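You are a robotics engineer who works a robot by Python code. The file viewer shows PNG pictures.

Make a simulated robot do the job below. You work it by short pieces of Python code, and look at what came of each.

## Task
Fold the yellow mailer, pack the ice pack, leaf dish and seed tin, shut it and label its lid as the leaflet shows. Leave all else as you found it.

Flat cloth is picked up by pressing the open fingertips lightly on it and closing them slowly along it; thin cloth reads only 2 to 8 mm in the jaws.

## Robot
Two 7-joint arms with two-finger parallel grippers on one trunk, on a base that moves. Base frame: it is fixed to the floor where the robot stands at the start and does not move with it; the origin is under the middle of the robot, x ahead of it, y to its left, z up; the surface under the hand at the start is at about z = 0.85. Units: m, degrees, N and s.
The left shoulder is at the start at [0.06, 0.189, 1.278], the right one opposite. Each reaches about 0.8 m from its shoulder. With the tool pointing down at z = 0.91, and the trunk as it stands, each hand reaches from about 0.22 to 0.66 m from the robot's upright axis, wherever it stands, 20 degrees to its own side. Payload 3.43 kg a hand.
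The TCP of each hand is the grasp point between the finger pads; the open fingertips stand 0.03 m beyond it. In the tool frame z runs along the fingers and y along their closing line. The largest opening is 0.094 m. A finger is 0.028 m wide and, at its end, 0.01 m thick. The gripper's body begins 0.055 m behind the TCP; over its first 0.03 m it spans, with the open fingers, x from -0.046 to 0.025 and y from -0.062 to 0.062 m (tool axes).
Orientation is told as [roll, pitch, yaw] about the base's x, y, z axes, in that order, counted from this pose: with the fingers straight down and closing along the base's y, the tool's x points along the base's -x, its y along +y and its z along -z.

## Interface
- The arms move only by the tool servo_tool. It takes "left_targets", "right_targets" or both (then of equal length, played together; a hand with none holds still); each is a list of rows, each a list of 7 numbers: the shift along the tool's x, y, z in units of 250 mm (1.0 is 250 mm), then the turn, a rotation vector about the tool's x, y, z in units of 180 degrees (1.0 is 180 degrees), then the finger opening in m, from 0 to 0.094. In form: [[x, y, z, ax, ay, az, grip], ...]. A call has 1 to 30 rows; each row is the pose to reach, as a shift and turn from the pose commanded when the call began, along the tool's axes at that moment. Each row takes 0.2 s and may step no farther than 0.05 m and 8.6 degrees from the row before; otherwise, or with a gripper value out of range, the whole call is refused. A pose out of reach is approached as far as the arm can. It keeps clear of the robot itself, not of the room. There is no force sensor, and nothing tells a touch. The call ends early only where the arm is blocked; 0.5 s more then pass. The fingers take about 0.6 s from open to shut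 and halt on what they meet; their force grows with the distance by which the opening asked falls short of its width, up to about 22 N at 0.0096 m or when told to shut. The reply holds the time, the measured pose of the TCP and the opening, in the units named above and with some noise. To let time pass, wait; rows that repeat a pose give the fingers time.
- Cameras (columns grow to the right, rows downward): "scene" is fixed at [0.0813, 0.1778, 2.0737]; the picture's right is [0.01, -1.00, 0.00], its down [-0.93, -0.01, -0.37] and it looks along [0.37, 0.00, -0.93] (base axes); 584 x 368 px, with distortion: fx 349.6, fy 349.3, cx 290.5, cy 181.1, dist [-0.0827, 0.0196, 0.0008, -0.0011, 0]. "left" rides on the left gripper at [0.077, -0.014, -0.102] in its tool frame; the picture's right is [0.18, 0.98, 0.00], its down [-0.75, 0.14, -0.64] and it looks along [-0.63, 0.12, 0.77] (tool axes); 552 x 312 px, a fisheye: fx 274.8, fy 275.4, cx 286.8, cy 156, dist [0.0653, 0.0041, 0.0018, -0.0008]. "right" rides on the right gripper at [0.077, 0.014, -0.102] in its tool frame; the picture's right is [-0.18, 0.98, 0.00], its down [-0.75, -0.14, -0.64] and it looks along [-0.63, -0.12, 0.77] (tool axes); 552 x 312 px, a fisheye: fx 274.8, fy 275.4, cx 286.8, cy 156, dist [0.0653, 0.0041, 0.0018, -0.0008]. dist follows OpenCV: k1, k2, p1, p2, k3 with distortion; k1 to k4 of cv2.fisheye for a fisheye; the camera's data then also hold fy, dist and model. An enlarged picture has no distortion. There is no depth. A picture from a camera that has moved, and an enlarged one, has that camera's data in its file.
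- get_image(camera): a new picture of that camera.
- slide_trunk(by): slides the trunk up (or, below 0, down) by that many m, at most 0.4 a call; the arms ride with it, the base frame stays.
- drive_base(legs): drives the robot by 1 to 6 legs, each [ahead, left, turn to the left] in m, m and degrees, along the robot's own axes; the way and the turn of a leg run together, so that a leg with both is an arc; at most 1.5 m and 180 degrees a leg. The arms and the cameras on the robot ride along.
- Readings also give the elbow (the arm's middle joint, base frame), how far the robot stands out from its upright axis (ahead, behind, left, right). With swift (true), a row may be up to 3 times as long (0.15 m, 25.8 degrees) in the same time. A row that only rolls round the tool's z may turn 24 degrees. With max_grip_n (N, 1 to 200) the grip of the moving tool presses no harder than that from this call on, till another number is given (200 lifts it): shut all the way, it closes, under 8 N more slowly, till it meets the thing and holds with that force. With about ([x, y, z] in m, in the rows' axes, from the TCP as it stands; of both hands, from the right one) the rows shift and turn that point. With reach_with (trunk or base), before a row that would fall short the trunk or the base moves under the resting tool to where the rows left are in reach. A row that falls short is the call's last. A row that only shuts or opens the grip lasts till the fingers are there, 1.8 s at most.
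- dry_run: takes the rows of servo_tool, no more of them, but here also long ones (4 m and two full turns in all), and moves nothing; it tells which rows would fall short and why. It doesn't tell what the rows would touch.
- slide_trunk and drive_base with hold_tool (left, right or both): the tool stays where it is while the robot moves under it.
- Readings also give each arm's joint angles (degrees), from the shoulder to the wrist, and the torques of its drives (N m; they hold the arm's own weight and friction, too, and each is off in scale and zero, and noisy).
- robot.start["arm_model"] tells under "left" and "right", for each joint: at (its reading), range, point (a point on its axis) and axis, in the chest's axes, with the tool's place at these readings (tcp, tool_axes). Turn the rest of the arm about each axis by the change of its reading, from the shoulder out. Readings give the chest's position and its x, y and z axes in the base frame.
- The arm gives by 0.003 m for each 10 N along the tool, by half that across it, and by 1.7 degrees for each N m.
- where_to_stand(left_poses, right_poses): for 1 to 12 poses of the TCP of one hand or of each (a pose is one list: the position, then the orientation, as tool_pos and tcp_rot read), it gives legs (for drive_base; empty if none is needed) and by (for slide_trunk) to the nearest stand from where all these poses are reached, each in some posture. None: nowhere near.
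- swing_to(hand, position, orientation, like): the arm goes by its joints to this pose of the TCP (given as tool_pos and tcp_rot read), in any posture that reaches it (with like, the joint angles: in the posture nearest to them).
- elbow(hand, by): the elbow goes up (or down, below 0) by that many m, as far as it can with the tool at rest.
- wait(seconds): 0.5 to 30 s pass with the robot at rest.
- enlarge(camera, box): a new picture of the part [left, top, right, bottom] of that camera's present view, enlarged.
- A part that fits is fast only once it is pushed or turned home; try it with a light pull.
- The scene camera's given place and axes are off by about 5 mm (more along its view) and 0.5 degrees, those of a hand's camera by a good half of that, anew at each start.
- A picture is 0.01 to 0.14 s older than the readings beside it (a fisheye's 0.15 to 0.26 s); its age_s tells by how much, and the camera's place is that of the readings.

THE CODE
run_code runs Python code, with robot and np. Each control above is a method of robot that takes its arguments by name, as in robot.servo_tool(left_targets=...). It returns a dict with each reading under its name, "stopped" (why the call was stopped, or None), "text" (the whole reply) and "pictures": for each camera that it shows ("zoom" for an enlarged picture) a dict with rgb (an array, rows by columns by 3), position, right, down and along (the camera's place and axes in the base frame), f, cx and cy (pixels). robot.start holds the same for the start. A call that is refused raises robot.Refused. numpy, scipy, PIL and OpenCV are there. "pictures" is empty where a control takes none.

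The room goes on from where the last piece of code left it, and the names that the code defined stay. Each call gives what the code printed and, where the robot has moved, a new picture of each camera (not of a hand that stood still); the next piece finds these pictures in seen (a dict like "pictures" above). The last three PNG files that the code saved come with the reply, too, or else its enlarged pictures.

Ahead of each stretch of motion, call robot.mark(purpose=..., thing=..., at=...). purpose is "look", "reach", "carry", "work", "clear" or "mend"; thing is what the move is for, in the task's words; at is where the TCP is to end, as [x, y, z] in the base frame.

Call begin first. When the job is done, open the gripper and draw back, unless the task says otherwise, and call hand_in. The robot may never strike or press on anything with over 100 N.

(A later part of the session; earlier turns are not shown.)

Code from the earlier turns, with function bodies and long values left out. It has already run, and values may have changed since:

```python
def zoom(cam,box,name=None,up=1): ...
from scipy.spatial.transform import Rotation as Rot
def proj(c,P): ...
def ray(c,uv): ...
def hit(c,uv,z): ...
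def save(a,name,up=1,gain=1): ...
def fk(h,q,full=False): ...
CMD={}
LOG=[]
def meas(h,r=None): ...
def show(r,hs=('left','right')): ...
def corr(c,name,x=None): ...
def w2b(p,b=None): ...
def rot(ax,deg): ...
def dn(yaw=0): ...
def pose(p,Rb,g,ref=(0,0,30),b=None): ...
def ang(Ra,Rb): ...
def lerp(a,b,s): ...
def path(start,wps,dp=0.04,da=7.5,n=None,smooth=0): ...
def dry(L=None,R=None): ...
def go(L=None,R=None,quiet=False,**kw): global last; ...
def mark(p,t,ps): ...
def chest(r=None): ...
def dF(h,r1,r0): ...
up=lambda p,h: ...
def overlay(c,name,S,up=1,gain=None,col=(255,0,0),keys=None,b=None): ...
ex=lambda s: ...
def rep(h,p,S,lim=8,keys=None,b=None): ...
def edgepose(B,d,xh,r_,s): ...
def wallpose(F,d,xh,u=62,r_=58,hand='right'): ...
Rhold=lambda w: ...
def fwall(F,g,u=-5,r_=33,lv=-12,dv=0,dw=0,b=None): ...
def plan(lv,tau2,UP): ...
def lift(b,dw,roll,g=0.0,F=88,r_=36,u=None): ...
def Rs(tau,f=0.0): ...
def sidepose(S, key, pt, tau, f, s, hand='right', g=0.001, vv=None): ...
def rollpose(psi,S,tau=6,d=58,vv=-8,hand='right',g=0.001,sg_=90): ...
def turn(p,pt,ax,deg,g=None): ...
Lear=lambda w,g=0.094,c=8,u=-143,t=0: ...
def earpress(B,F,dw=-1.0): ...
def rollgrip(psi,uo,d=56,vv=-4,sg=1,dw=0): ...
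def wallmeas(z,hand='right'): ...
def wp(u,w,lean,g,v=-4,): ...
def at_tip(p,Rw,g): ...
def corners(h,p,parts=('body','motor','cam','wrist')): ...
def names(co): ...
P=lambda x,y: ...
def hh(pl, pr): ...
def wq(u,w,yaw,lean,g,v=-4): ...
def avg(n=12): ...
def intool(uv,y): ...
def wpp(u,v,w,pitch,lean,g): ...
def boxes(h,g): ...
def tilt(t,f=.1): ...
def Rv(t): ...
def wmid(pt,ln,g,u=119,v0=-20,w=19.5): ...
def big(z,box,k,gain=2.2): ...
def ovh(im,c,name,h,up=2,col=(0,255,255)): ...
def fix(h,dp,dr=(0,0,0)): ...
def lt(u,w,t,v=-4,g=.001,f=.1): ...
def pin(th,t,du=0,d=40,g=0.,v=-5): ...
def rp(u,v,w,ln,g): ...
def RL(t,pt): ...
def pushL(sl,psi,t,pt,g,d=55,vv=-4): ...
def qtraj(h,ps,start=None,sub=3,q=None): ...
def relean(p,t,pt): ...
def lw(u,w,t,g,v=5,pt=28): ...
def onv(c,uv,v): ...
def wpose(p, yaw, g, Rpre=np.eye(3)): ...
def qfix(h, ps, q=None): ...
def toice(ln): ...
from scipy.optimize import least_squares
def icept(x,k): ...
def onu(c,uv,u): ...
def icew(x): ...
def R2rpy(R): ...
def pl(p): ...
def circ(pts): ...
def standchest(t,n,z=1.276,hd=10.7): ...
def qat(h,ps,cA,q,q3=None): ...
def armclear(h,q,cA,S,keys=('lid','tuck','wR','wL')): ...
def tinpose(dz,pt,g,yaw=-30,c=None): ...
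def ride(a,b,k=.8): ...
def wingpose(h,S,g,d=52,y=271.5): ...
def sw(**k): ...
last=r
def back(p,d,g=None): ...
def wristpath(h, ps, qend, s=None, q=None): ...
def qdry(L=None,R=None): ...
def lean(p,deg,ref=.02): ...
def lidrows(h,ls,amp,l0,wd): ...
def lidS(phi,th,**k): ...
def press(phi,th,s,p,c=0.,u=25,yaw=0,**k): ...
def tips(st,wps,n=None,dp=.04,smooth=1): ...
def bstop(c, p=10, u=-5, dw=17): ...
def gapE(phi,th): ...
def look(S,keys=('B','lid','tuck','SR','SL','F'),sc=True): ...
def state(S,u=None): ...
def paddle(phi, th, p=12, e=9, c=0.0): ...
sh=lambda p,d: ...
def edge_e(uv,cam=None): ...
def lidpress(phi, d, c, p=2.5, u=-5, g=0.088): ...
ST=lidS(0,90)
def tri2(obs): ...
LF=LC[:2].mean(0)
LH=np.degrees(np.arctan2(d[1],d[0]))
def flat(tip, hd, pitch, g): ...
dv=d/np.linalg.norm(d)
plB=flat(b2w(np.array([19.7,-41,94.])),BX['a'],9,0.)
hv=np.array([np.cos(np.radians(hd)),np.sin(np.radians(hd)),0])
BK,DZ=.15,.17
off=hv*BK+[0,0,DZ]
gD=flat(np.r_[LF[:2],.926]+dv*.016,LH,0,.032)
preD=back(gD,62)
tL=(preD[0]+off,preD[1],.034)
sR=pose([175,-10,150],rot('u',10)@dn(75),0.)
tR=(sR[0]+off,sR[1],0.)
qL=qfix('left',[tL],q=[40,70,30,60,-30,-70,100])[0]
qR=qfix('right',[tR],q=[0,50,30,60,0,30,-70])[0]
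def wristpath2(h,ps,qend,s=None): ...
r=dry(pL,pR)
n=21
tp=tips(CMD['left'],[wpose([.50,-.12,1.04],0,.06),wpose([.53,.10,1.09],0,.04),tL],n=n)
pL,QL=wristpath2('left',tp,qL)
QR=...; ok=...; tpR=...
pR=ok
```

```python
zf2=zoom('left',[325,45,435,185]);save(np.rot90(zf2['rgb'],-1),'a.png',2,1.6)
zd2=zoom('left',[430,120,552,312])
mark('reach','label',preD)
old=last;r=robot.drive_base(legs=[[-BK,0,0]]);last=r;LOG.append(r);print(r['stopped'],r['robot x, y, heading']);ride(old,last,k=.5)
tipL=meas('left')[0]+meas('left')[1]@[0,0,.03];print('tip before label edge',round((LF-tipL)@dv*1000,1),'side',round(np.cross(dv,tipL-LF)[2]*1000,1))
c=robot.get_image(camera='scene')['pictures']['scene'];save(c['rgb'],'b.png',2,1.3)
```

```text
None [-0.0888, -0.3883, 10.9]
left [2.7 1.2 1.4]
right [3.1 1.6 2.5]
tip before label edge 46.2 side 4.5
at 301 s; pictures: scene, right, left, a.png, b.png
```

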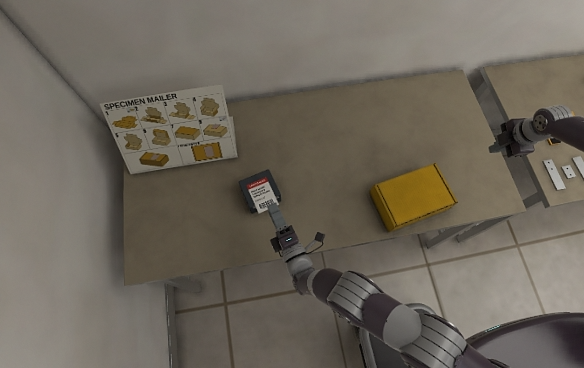

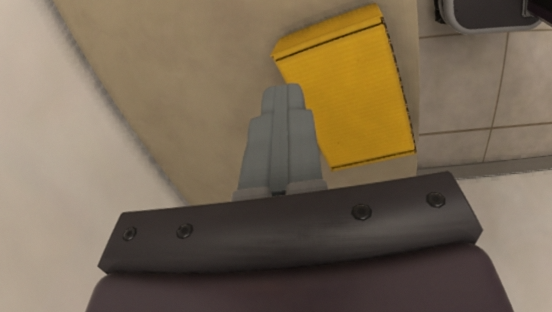

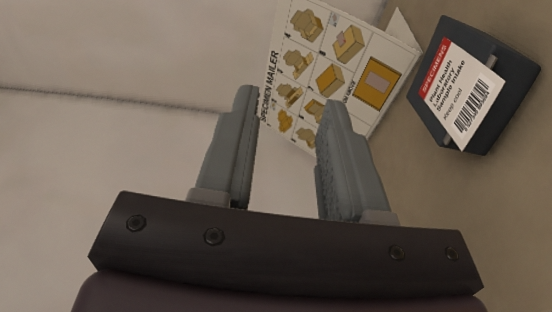

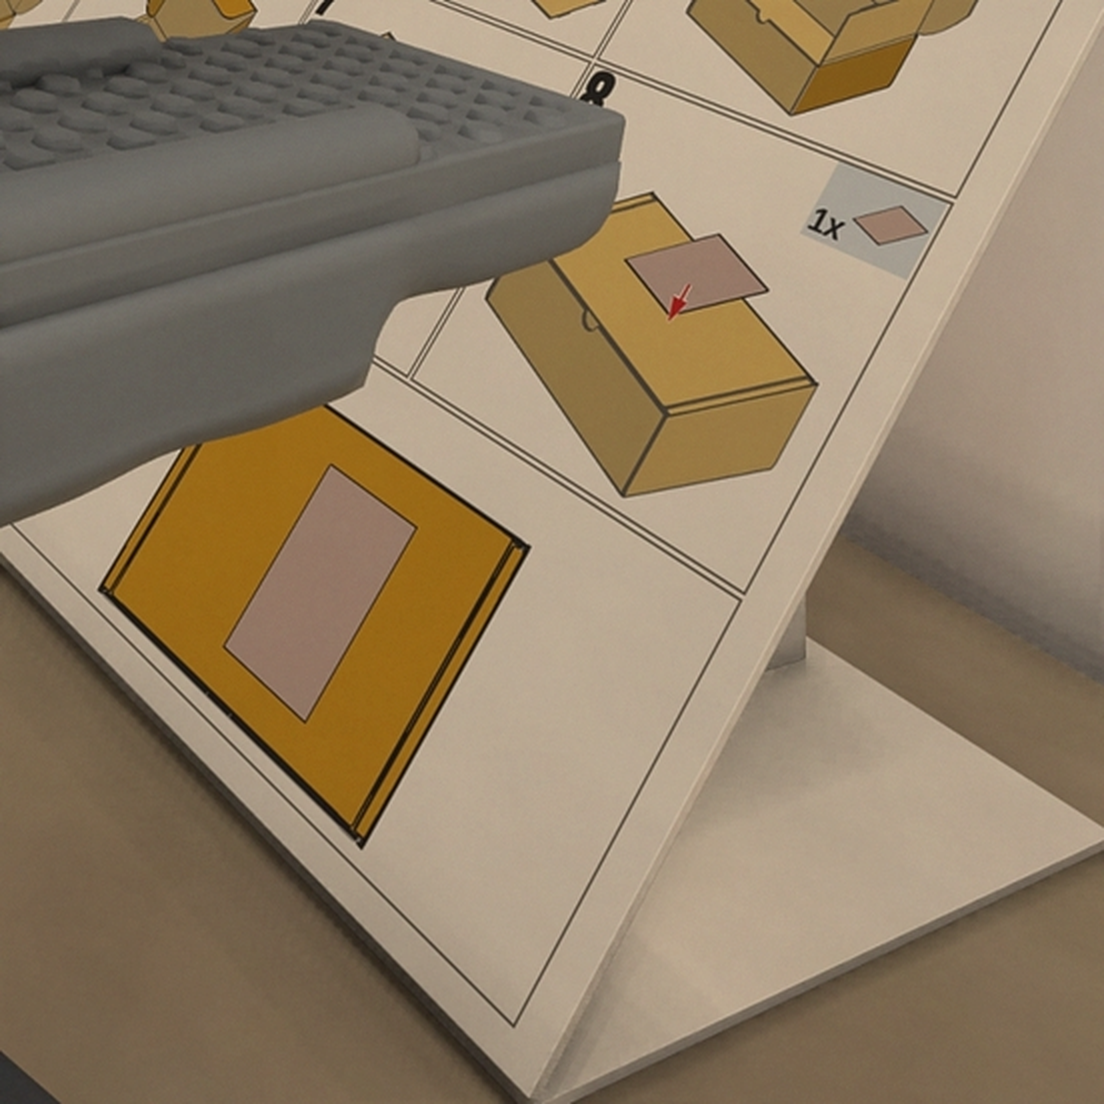

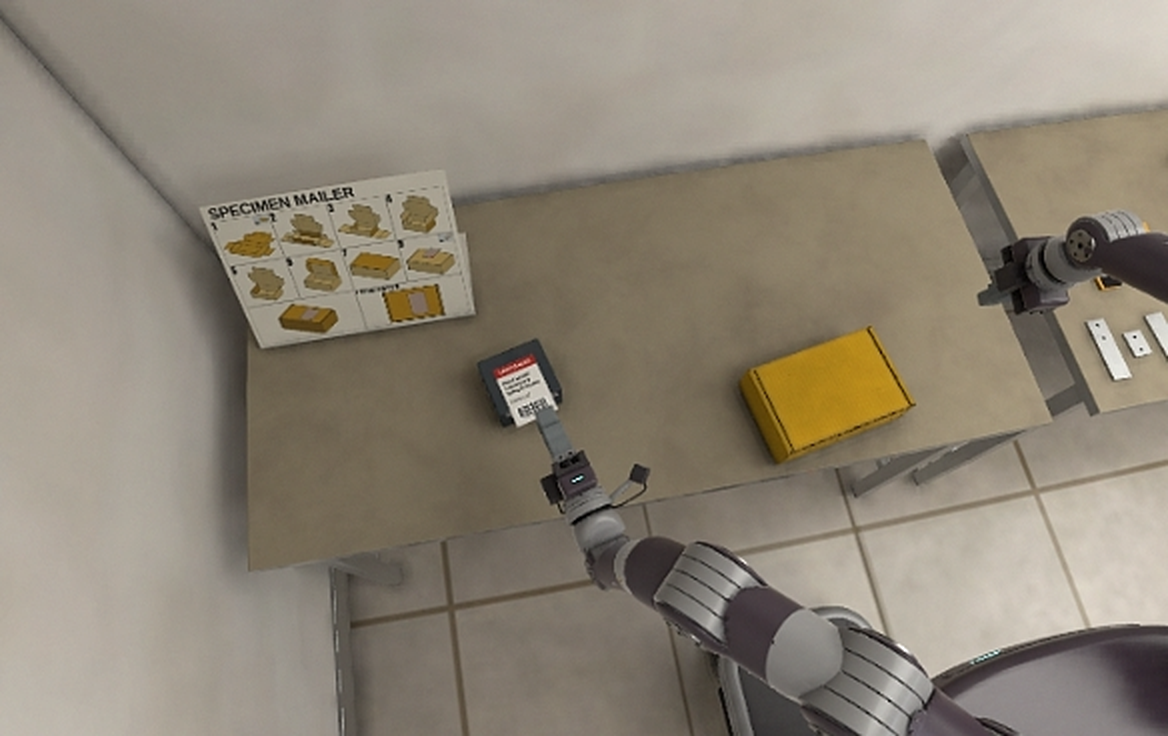

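```python
zd3=zoom('left',[405,15,535,160],'a.png',2)
mark('reach','label',preD)
old=last;r=robot.slide_trunk(by=-DZ);last=r;LOG.append(r);print(r['stopped'],r['chest position'])
for h in('left','right'):
    CMD[h][0]=CMD[h][0]-[0,0,DZ];print(h,(meas(h)[0]-CMD[h][0])*1000)
show(last)
zd4=zoom('left',[215,0,385,170]);save(zd4['rgb'],'b.png',2,1.5)
```

```text
None [-0.0811, -0.3886, 1.1943]
left [ 1.8443 -0.1785  1.3   ]
right [ 0.9486 -0.8157  1.3279]
t 303.4 stopped None chest z 1.1943
  left [0.3718 0.2214 0.928 ] [-89.9, -0.1, 114.4] gap 0.0338 err [ 1.8 -0.2  1.3] [0.1 0.1 0.4] 
     q [42.6, 73.8, 24.7, 66.1, -30.1, -76.6, 97.5] tq [1.22, -15.81, -9.33, -3.76, 0.02, -1.25, 0.08]
  right [ 0.5385 -0.4304  1.0321] [-10.2, -2.4, 94.8] gap 0.0 err [ 0.9 -0.8  1.3] [-0.1 -0.5  0.2] 
     q [-3.0, 47.8, 6.5, 71.7, 1.1, 43.6, -81.4] tq [0.46, -17.33, -9.2, -2.38, 0.01, -0.14, -0.01]
at 303 s; pictures: scene, right, left, a.png, b.png
```

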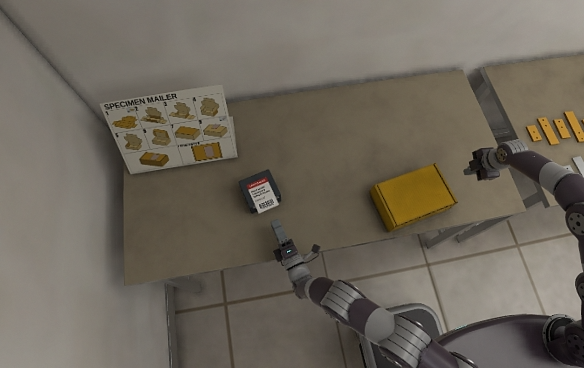

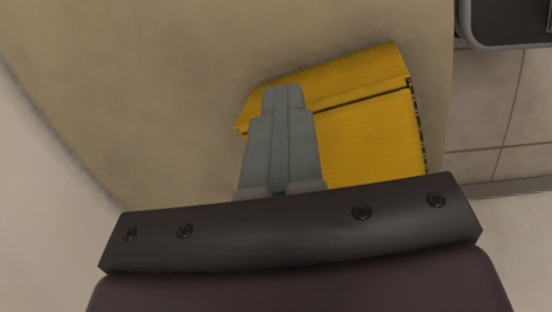

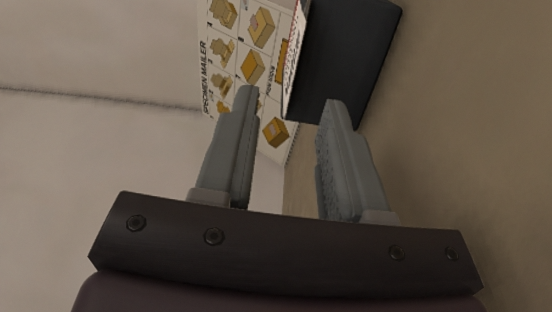

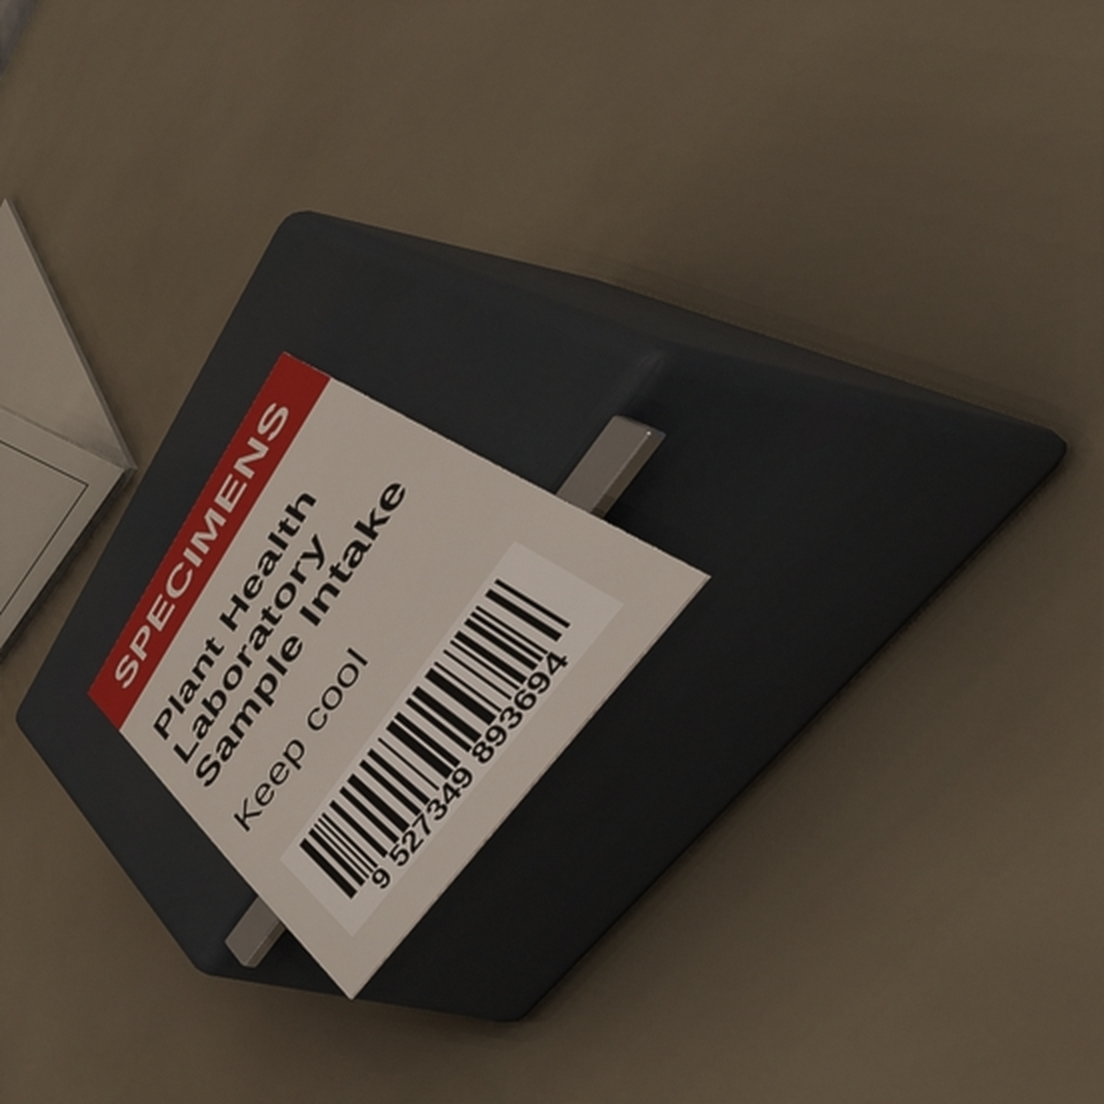

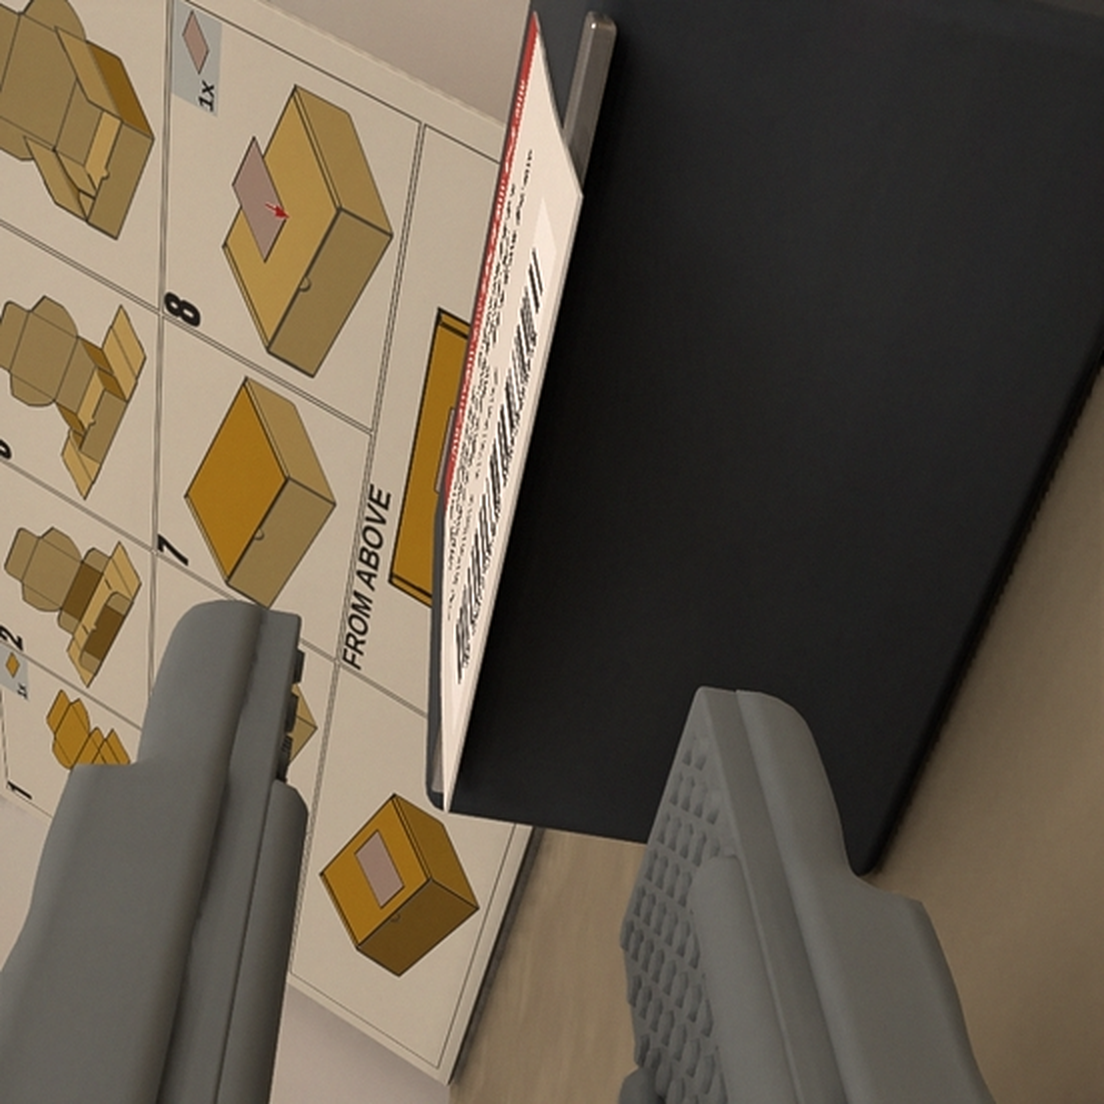

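```python
c3,c4=corr(zd3,'left'),corr(zd4,'left');C={}
for n,a,b in[('FR',(711,576),(582,195)),('FL',(352,999),(447,810)),('BR',(285,352),(534,12)),('BL',(88,694),(446,500)),('barR',(660,432),(603,22))]:
    x,e=tri2([(c3,P(*a)),(c4,P(*b))]);C[n]=x;print(n,x.round(4),e)
LF2=(C['FR']+C['FL'])/2;d2=(C['BR']+C['BL'])/2-LF2;print(LF2,np.linalg.norm(d2),np.degrees(np.arctan2(d2[1],d2[0])),np.linalg.norm(C['FR']-C['FL']),np.degrees(np.arctan2(*(C['FL']-C['FR'])[[1,0]]))-90)
p,R=meas('left');print({k:((v-p)@R*1000).round(1) for k,v in C.items()})
zs2=zoom('scene',[240,170,320,260]);save(zs2['rgb'],'a.png',2,1.4)
```

```text
FR [0.4652 0.2157 0.9259] [np.float64(0.9), np.float64(0.9)]
FL [0.4345 0.2849 0.9259] [np.float64(0.4), np.float64(0.4)]
BR [0.5697 0.262  0.9264] [np.float64(1.0), np.float64(1.0)]
BL [0.5383 0.3337 0.9258] [np.float64(2.6), np.float64(2.6)]
barR [0.4921 0.2145 0.925 ] [np.float64(0.9), np.float64(0.9)]
[0.4498 0.2503 0.9259] 0.11451899430171895 24.538231881421996 0.07567331466046745 23.940398901149862
{'FR': array([43.8,  1.9, 82.7]), 'FL': array([-31.9,   2. ,  83.3]), 'BR': array([ 44.7,   1.1, 197. ]), 'BL': array([-33.5,   1.9, 198. ]), 'barR': array([ 56. ,   2.8, 106.7])}
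at 303 s; pictures: a.png
```

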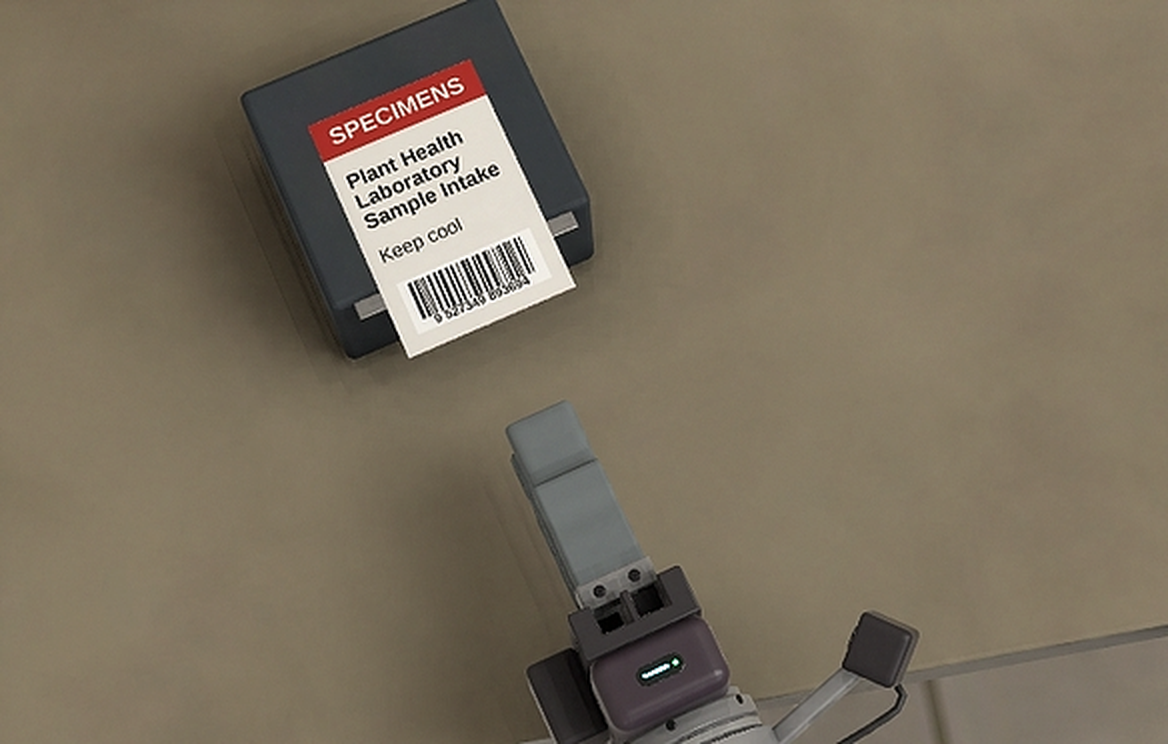

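```python
cs=corr(zs2,'scene');ft=np.mean([hit(cs,P(*q),.953) for q in[(506,430),(566,401)]],0);le=np.mean([hit(cs,P(*q),.926) for q in[(409,359),(576,287)]],0)
print('scene: edge from tip (tool axes)',((le-ft)@R*1000).round(1))
c0=CMD['left'];Rg=Rot.from_euler('z',-.2,degrees=True).as_matrix()@c0[1]
gD=(c0[0]+c0[1]@np.array([5.5,1.6,68])/1000,Rg,.016)
pL=[lerp(c0,gD,s) for s in(.35,.68,.9,1)]
r=dry(L=pL);assert 'every row' in r['text']
mark('reach','label',gD);go(L=pL)
zd5=zoom('left',[225,50,365,190]);save(zd5['rgb'],'b.png',2,1.5)
zs3=zoom('scene',[240,170,300,230]);save(zs3['rgb'],'a.png',2,1.4)
```

```text
scene: edge from tip (tool axes) [ 1.7 26.9 51.6]
dry: every row is in reach
t 304.5 stopped None chest z 1.1942
  left [0.4361 0.2455 0.9247] [-90.0, -0.1, 114.2] gap 0.016 err [ 1.8  1.3 -0.4] [0.1 0.  0.4] 
     q [38.1, 84.7, 15.2, 51.4, -27.8, -64.4, 102.8] tq [1.0, -18.04, -9.47, -3.92, 0.22, -1.27, -0.08]
at 305 s; pictures: scene, left, b.png, a.png
```

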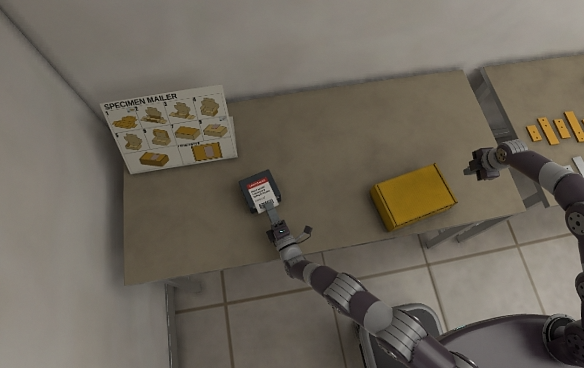

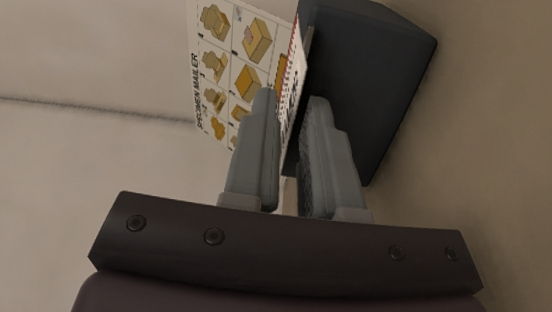

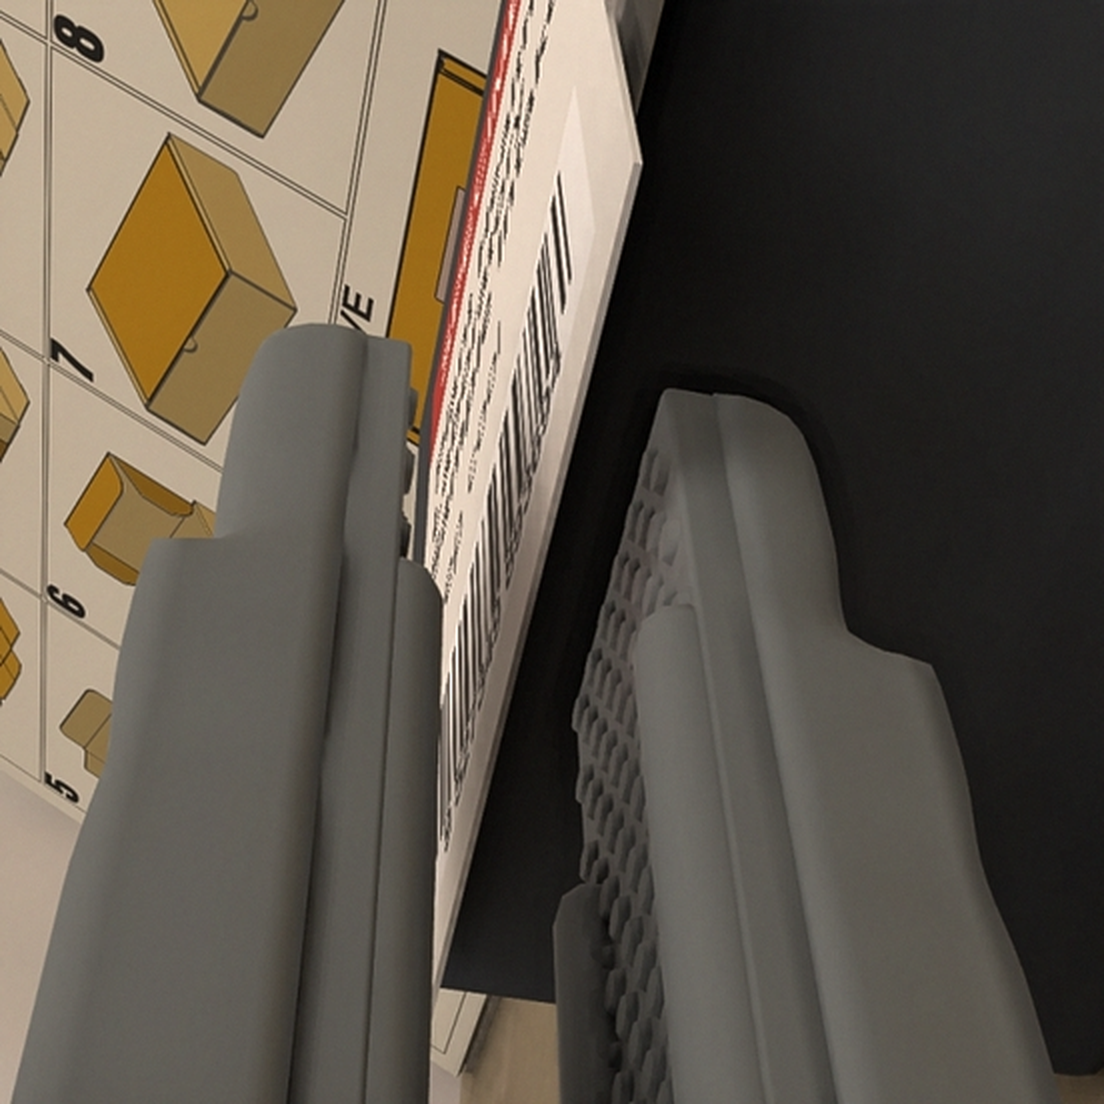

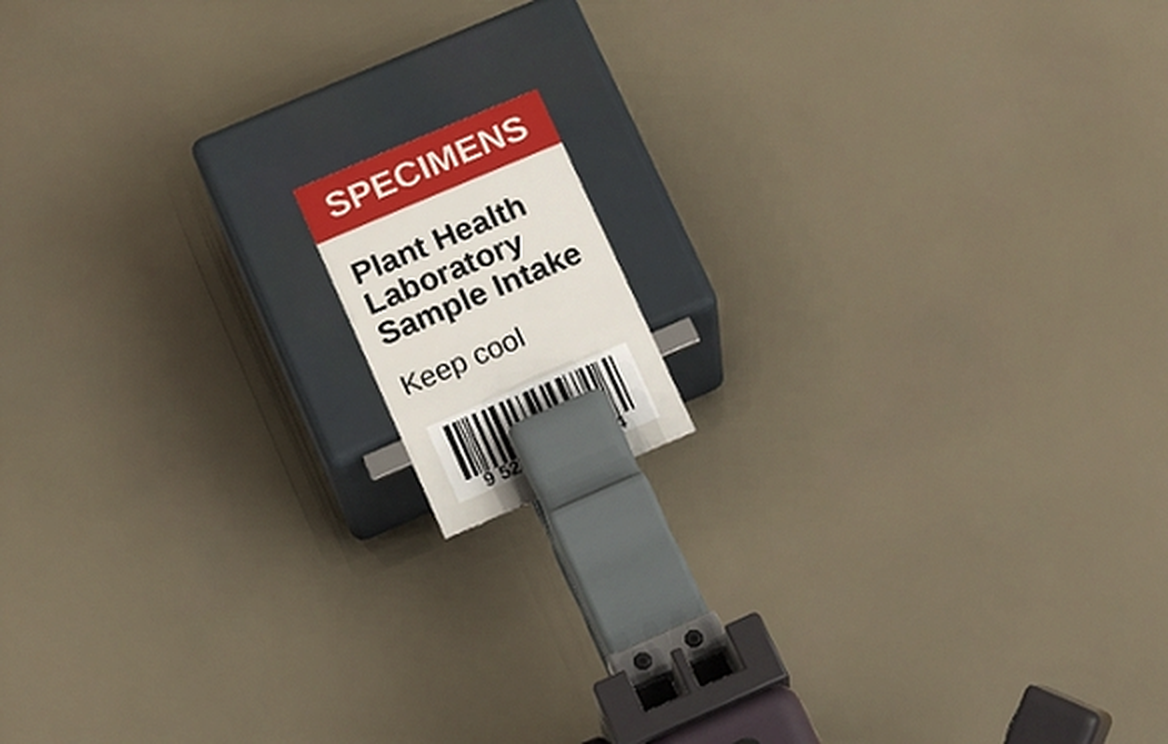

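```python
c0=CMD['left'];g0=(c0[0]+[0,0,.0005],c0[1],0.0)
go(L=[g0],max_grip_n=20)
zs4=zoom('scene',[240,170,300,230])
pL=[up(back(g0,4),.0015),up(back(g0,10),.004),up(back(g0,18),.007)]
mark('carry','label',pL[-1]);r1=last;go(L=pL);print(dF('left',last,r1))
zd5=zoom('left',[215,0,385,170]);save(zd5['rgb'],'b.png',2,1.5)
zs5=zoom('scene',[240,170,300,230]);save(zs5['rgb'],'a.png',2,1.4)
```

```text
t 305.1 stopped None chest z 1.1942
  left [0.4358 0.2456 0.925 ] [-89.9, 0.0, 114.2] gap 0.0001 err [ 1.5  1.4 -0.6] [-0.   0.1  0.4] 
     q [38.1, 84.5, 15.3, 51.6, -27.8, -64.3, 102.8] tq [1.11, -17.93, -10.06, -4.4, 0.14, -1.32, -0.02]
t 306.1 stopped None chest z 1.1942
  left [0.4181 0.2379 0.9338] [-89.9, -0.1, 114.2] gap 0.0001 err [0.3 0.9 1.2] [0.1 0.1 0.4] 
     q [39.1, 79.1, 19.0, 57.6, -27.9, -68.4, 101.0] tq [0.72, -16.41, -9.76, -3.89, 0.07, -1.2, 0.07]
[ 0.5448 -0.832  -0.8495]
at 306 s; pictures: scene, left, b.png, a.png
```

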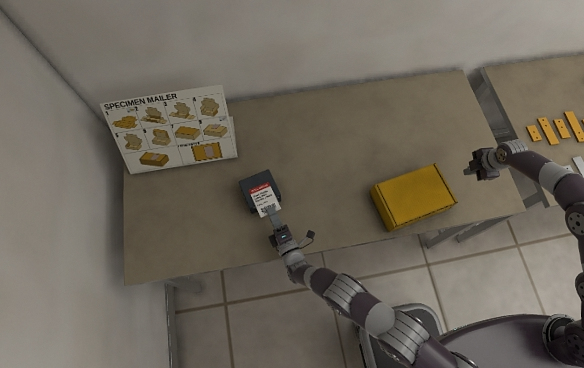

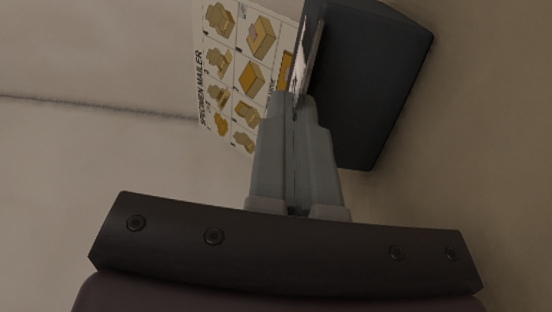

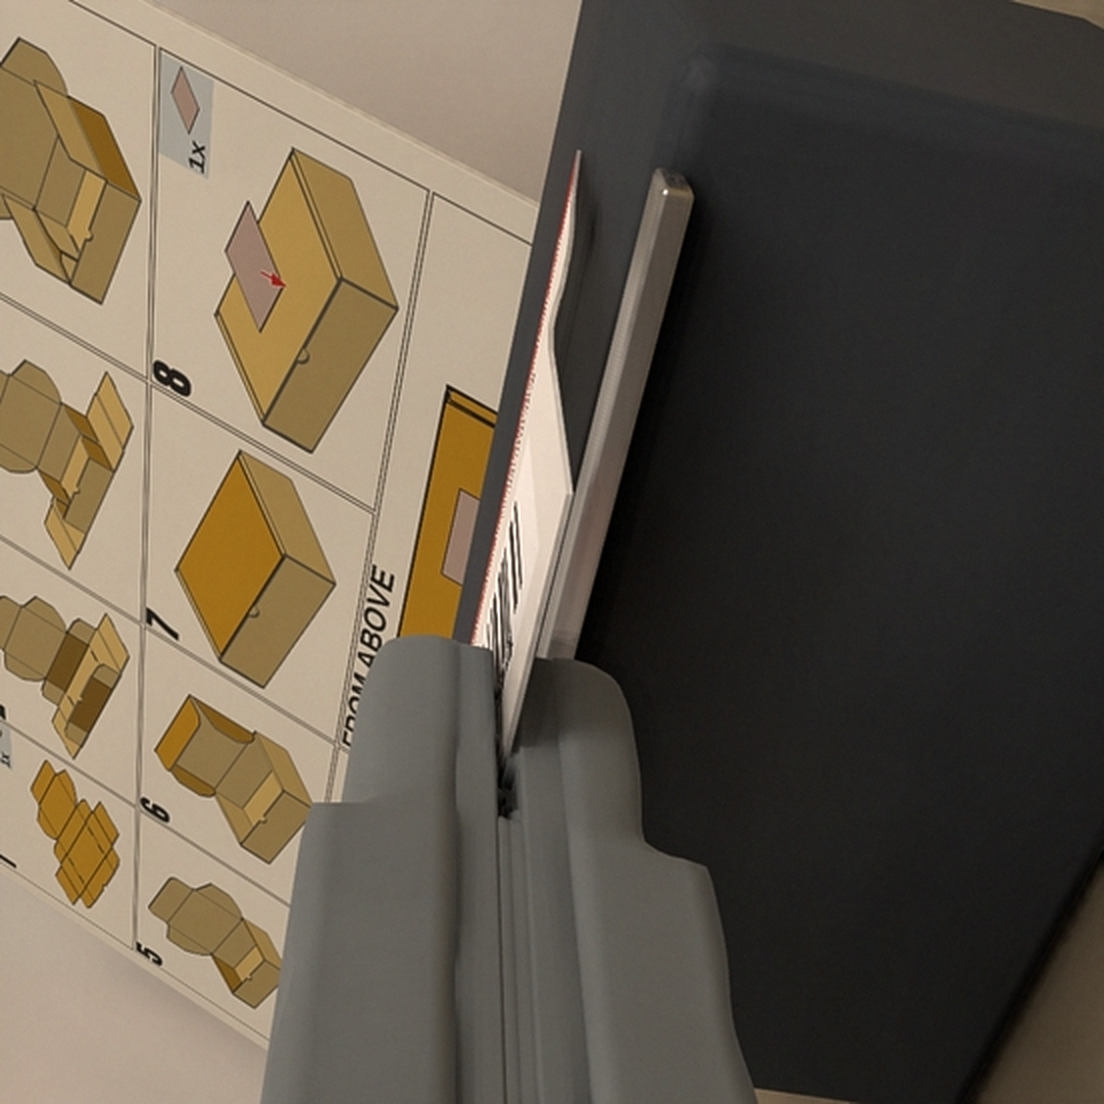

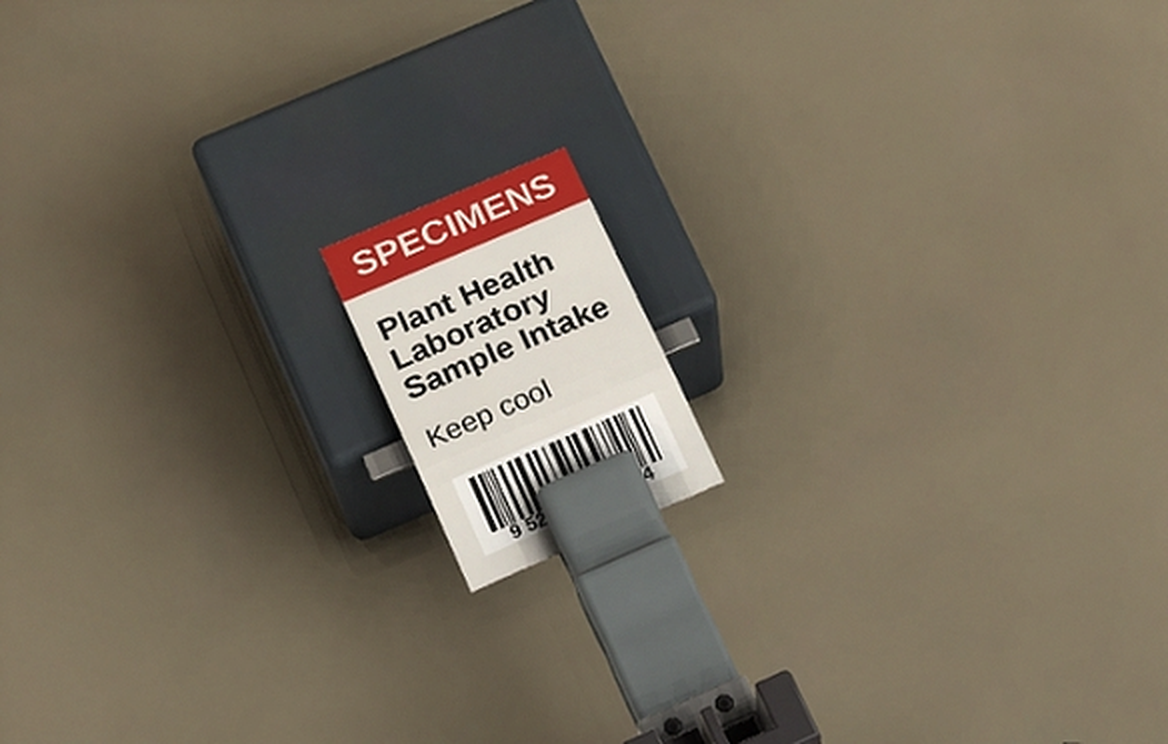

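```python
c0=CMD['left']
m1=flat([.435,.12,1.0],23,0,0.)
pL=path(c0,[up(back(c0,12),.03),flat([.43,.20,.995],24,0,0.),m1],dp=.03,smooth=1)
r=dry(L=pL);assert 'every row' in r['text']
mark('carry','label',plB);go(L=pL)
zd6=zoom('left',[215,0,385,170]);save(zd6['rgb'],'b.png',2,1.5)
uv=proj(corr(robot.get_image(camera='scene')['pictures']['scene'],'scene'),meas('left')[0]+meas('left')[1]@[0,0,.06])[0];print(uv)
zs6=zoom('scene',[int(uv[0]-32),int(uv[1]-32),int(uv[0]+32),int(uv[1]+32)]);save(zs6['rgb'],'a.png',2,1.4)
```

```text
dry: every row is in reach
t 307.8 stopped None chest z 1.1952
  left [0.4098 0.1083 1.0008] [-89.8, -0.2, 113.3] gap 0.0001 err [2.4 0.  0.8] [0.1 0.3 0.3] 
     q [27.3, 52.5, 33.9, 86.1, -14.9, -82.6, 91.7] tq [0.79, -14.55, -8.94, -2.59, 0.01, -1.28, 0.07]
[303.7127 195.4765]
at 308 s; pictures: scene, left, b.png, a.png
```

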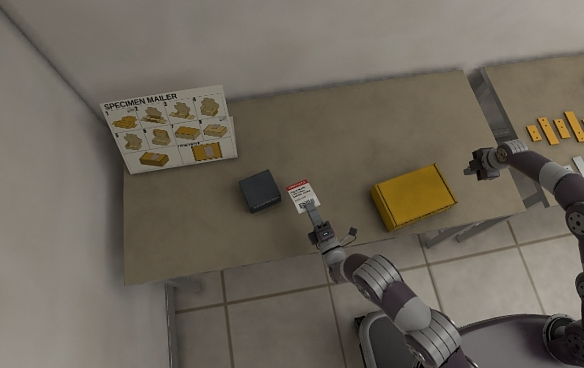

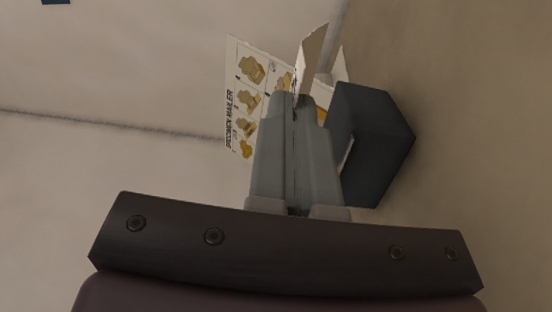

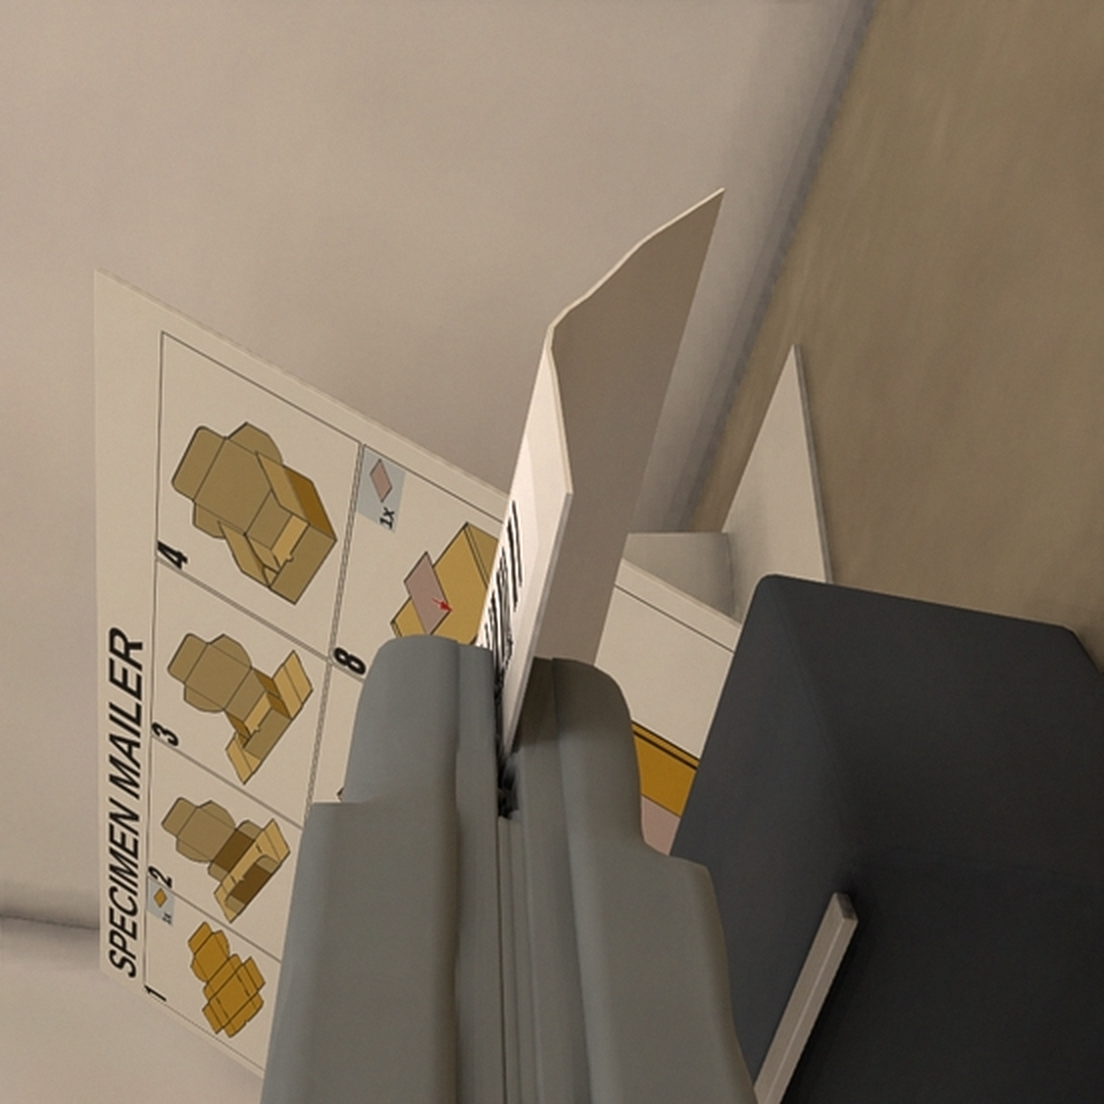

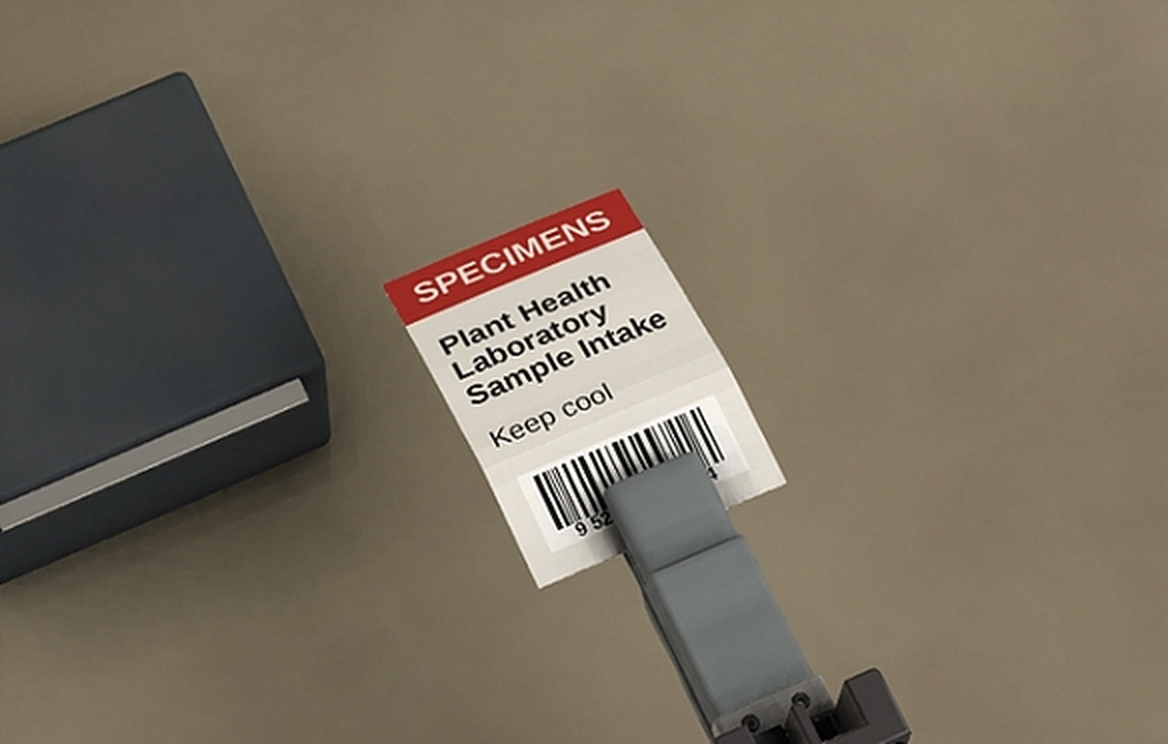

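```python
p,R=meas('left');c6=corr(zd6,'left');cs=corr(zs6,'scene')
def inplane(c,uv,xv,p,R):
    o,d=ray(c,uv);ol=R.T@(o-p)*1000;dl=R.T@d;return (ol+dl*(xv-ol[0])/dl[0])
for xv in(36,37.8,39.5):
    E_=np.array([inplane(c6,P(*q),xv,p,R) for q in[(572,491),(552,328),(640,245),(724,188)]]);print(xv,E_[:,1:].round(1).tolist(),np.linalg.norm(np.diff(E_,axis=0),axis=1).round(1))
ft=np.mean([hit(cs,P(*q),p[2]+.008) for q in[(604,487),(697,452)]],0)
for n,q in[('FL',(539,588)),('FR',(787,483))]: print(n,((hit(cs,P(*q),p[2])-ft)@R*1000).round(1))
print('scene tip - reading',((ft-(p+R@[0,-.008,.03]))*1000).round(1))
zb=zoom('scene',[362,155,466,240]);save(overlay(zb,'scene',ST,2,keys=['lid','SL','SR','F']),'a.png')
cr=robot.get_image(camera='right')['pictures']['right'];save(overlay(cr,'right',ST,2,keys=['lid','SL','SR','F']),'b.png')
```

```text
36 [[-2.4, 17.6], [-2.2, 56.1], [9.5, 93.2], [24.3, 131.8]] [38.6 38.8 41.4]
37.8 [[-3.1, 12.8], [-2.9, 49.8], [8.3, 85.2], [22.5, 122.3]] [37.  37.2 39.7]
39.5 [[-3.8, 8.3], [-3.5, 43.7], [7.2, 77.7], [20.8, 113.2]] [35.4 35.6 38. ]
FL [-40.9   8.2 -16.5]
FR [ 34.5   7.9 -16.5]
scene tip - reading [-2.4 -3.5  0.1]
at 308 s; pictures: a.png, b.png
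```

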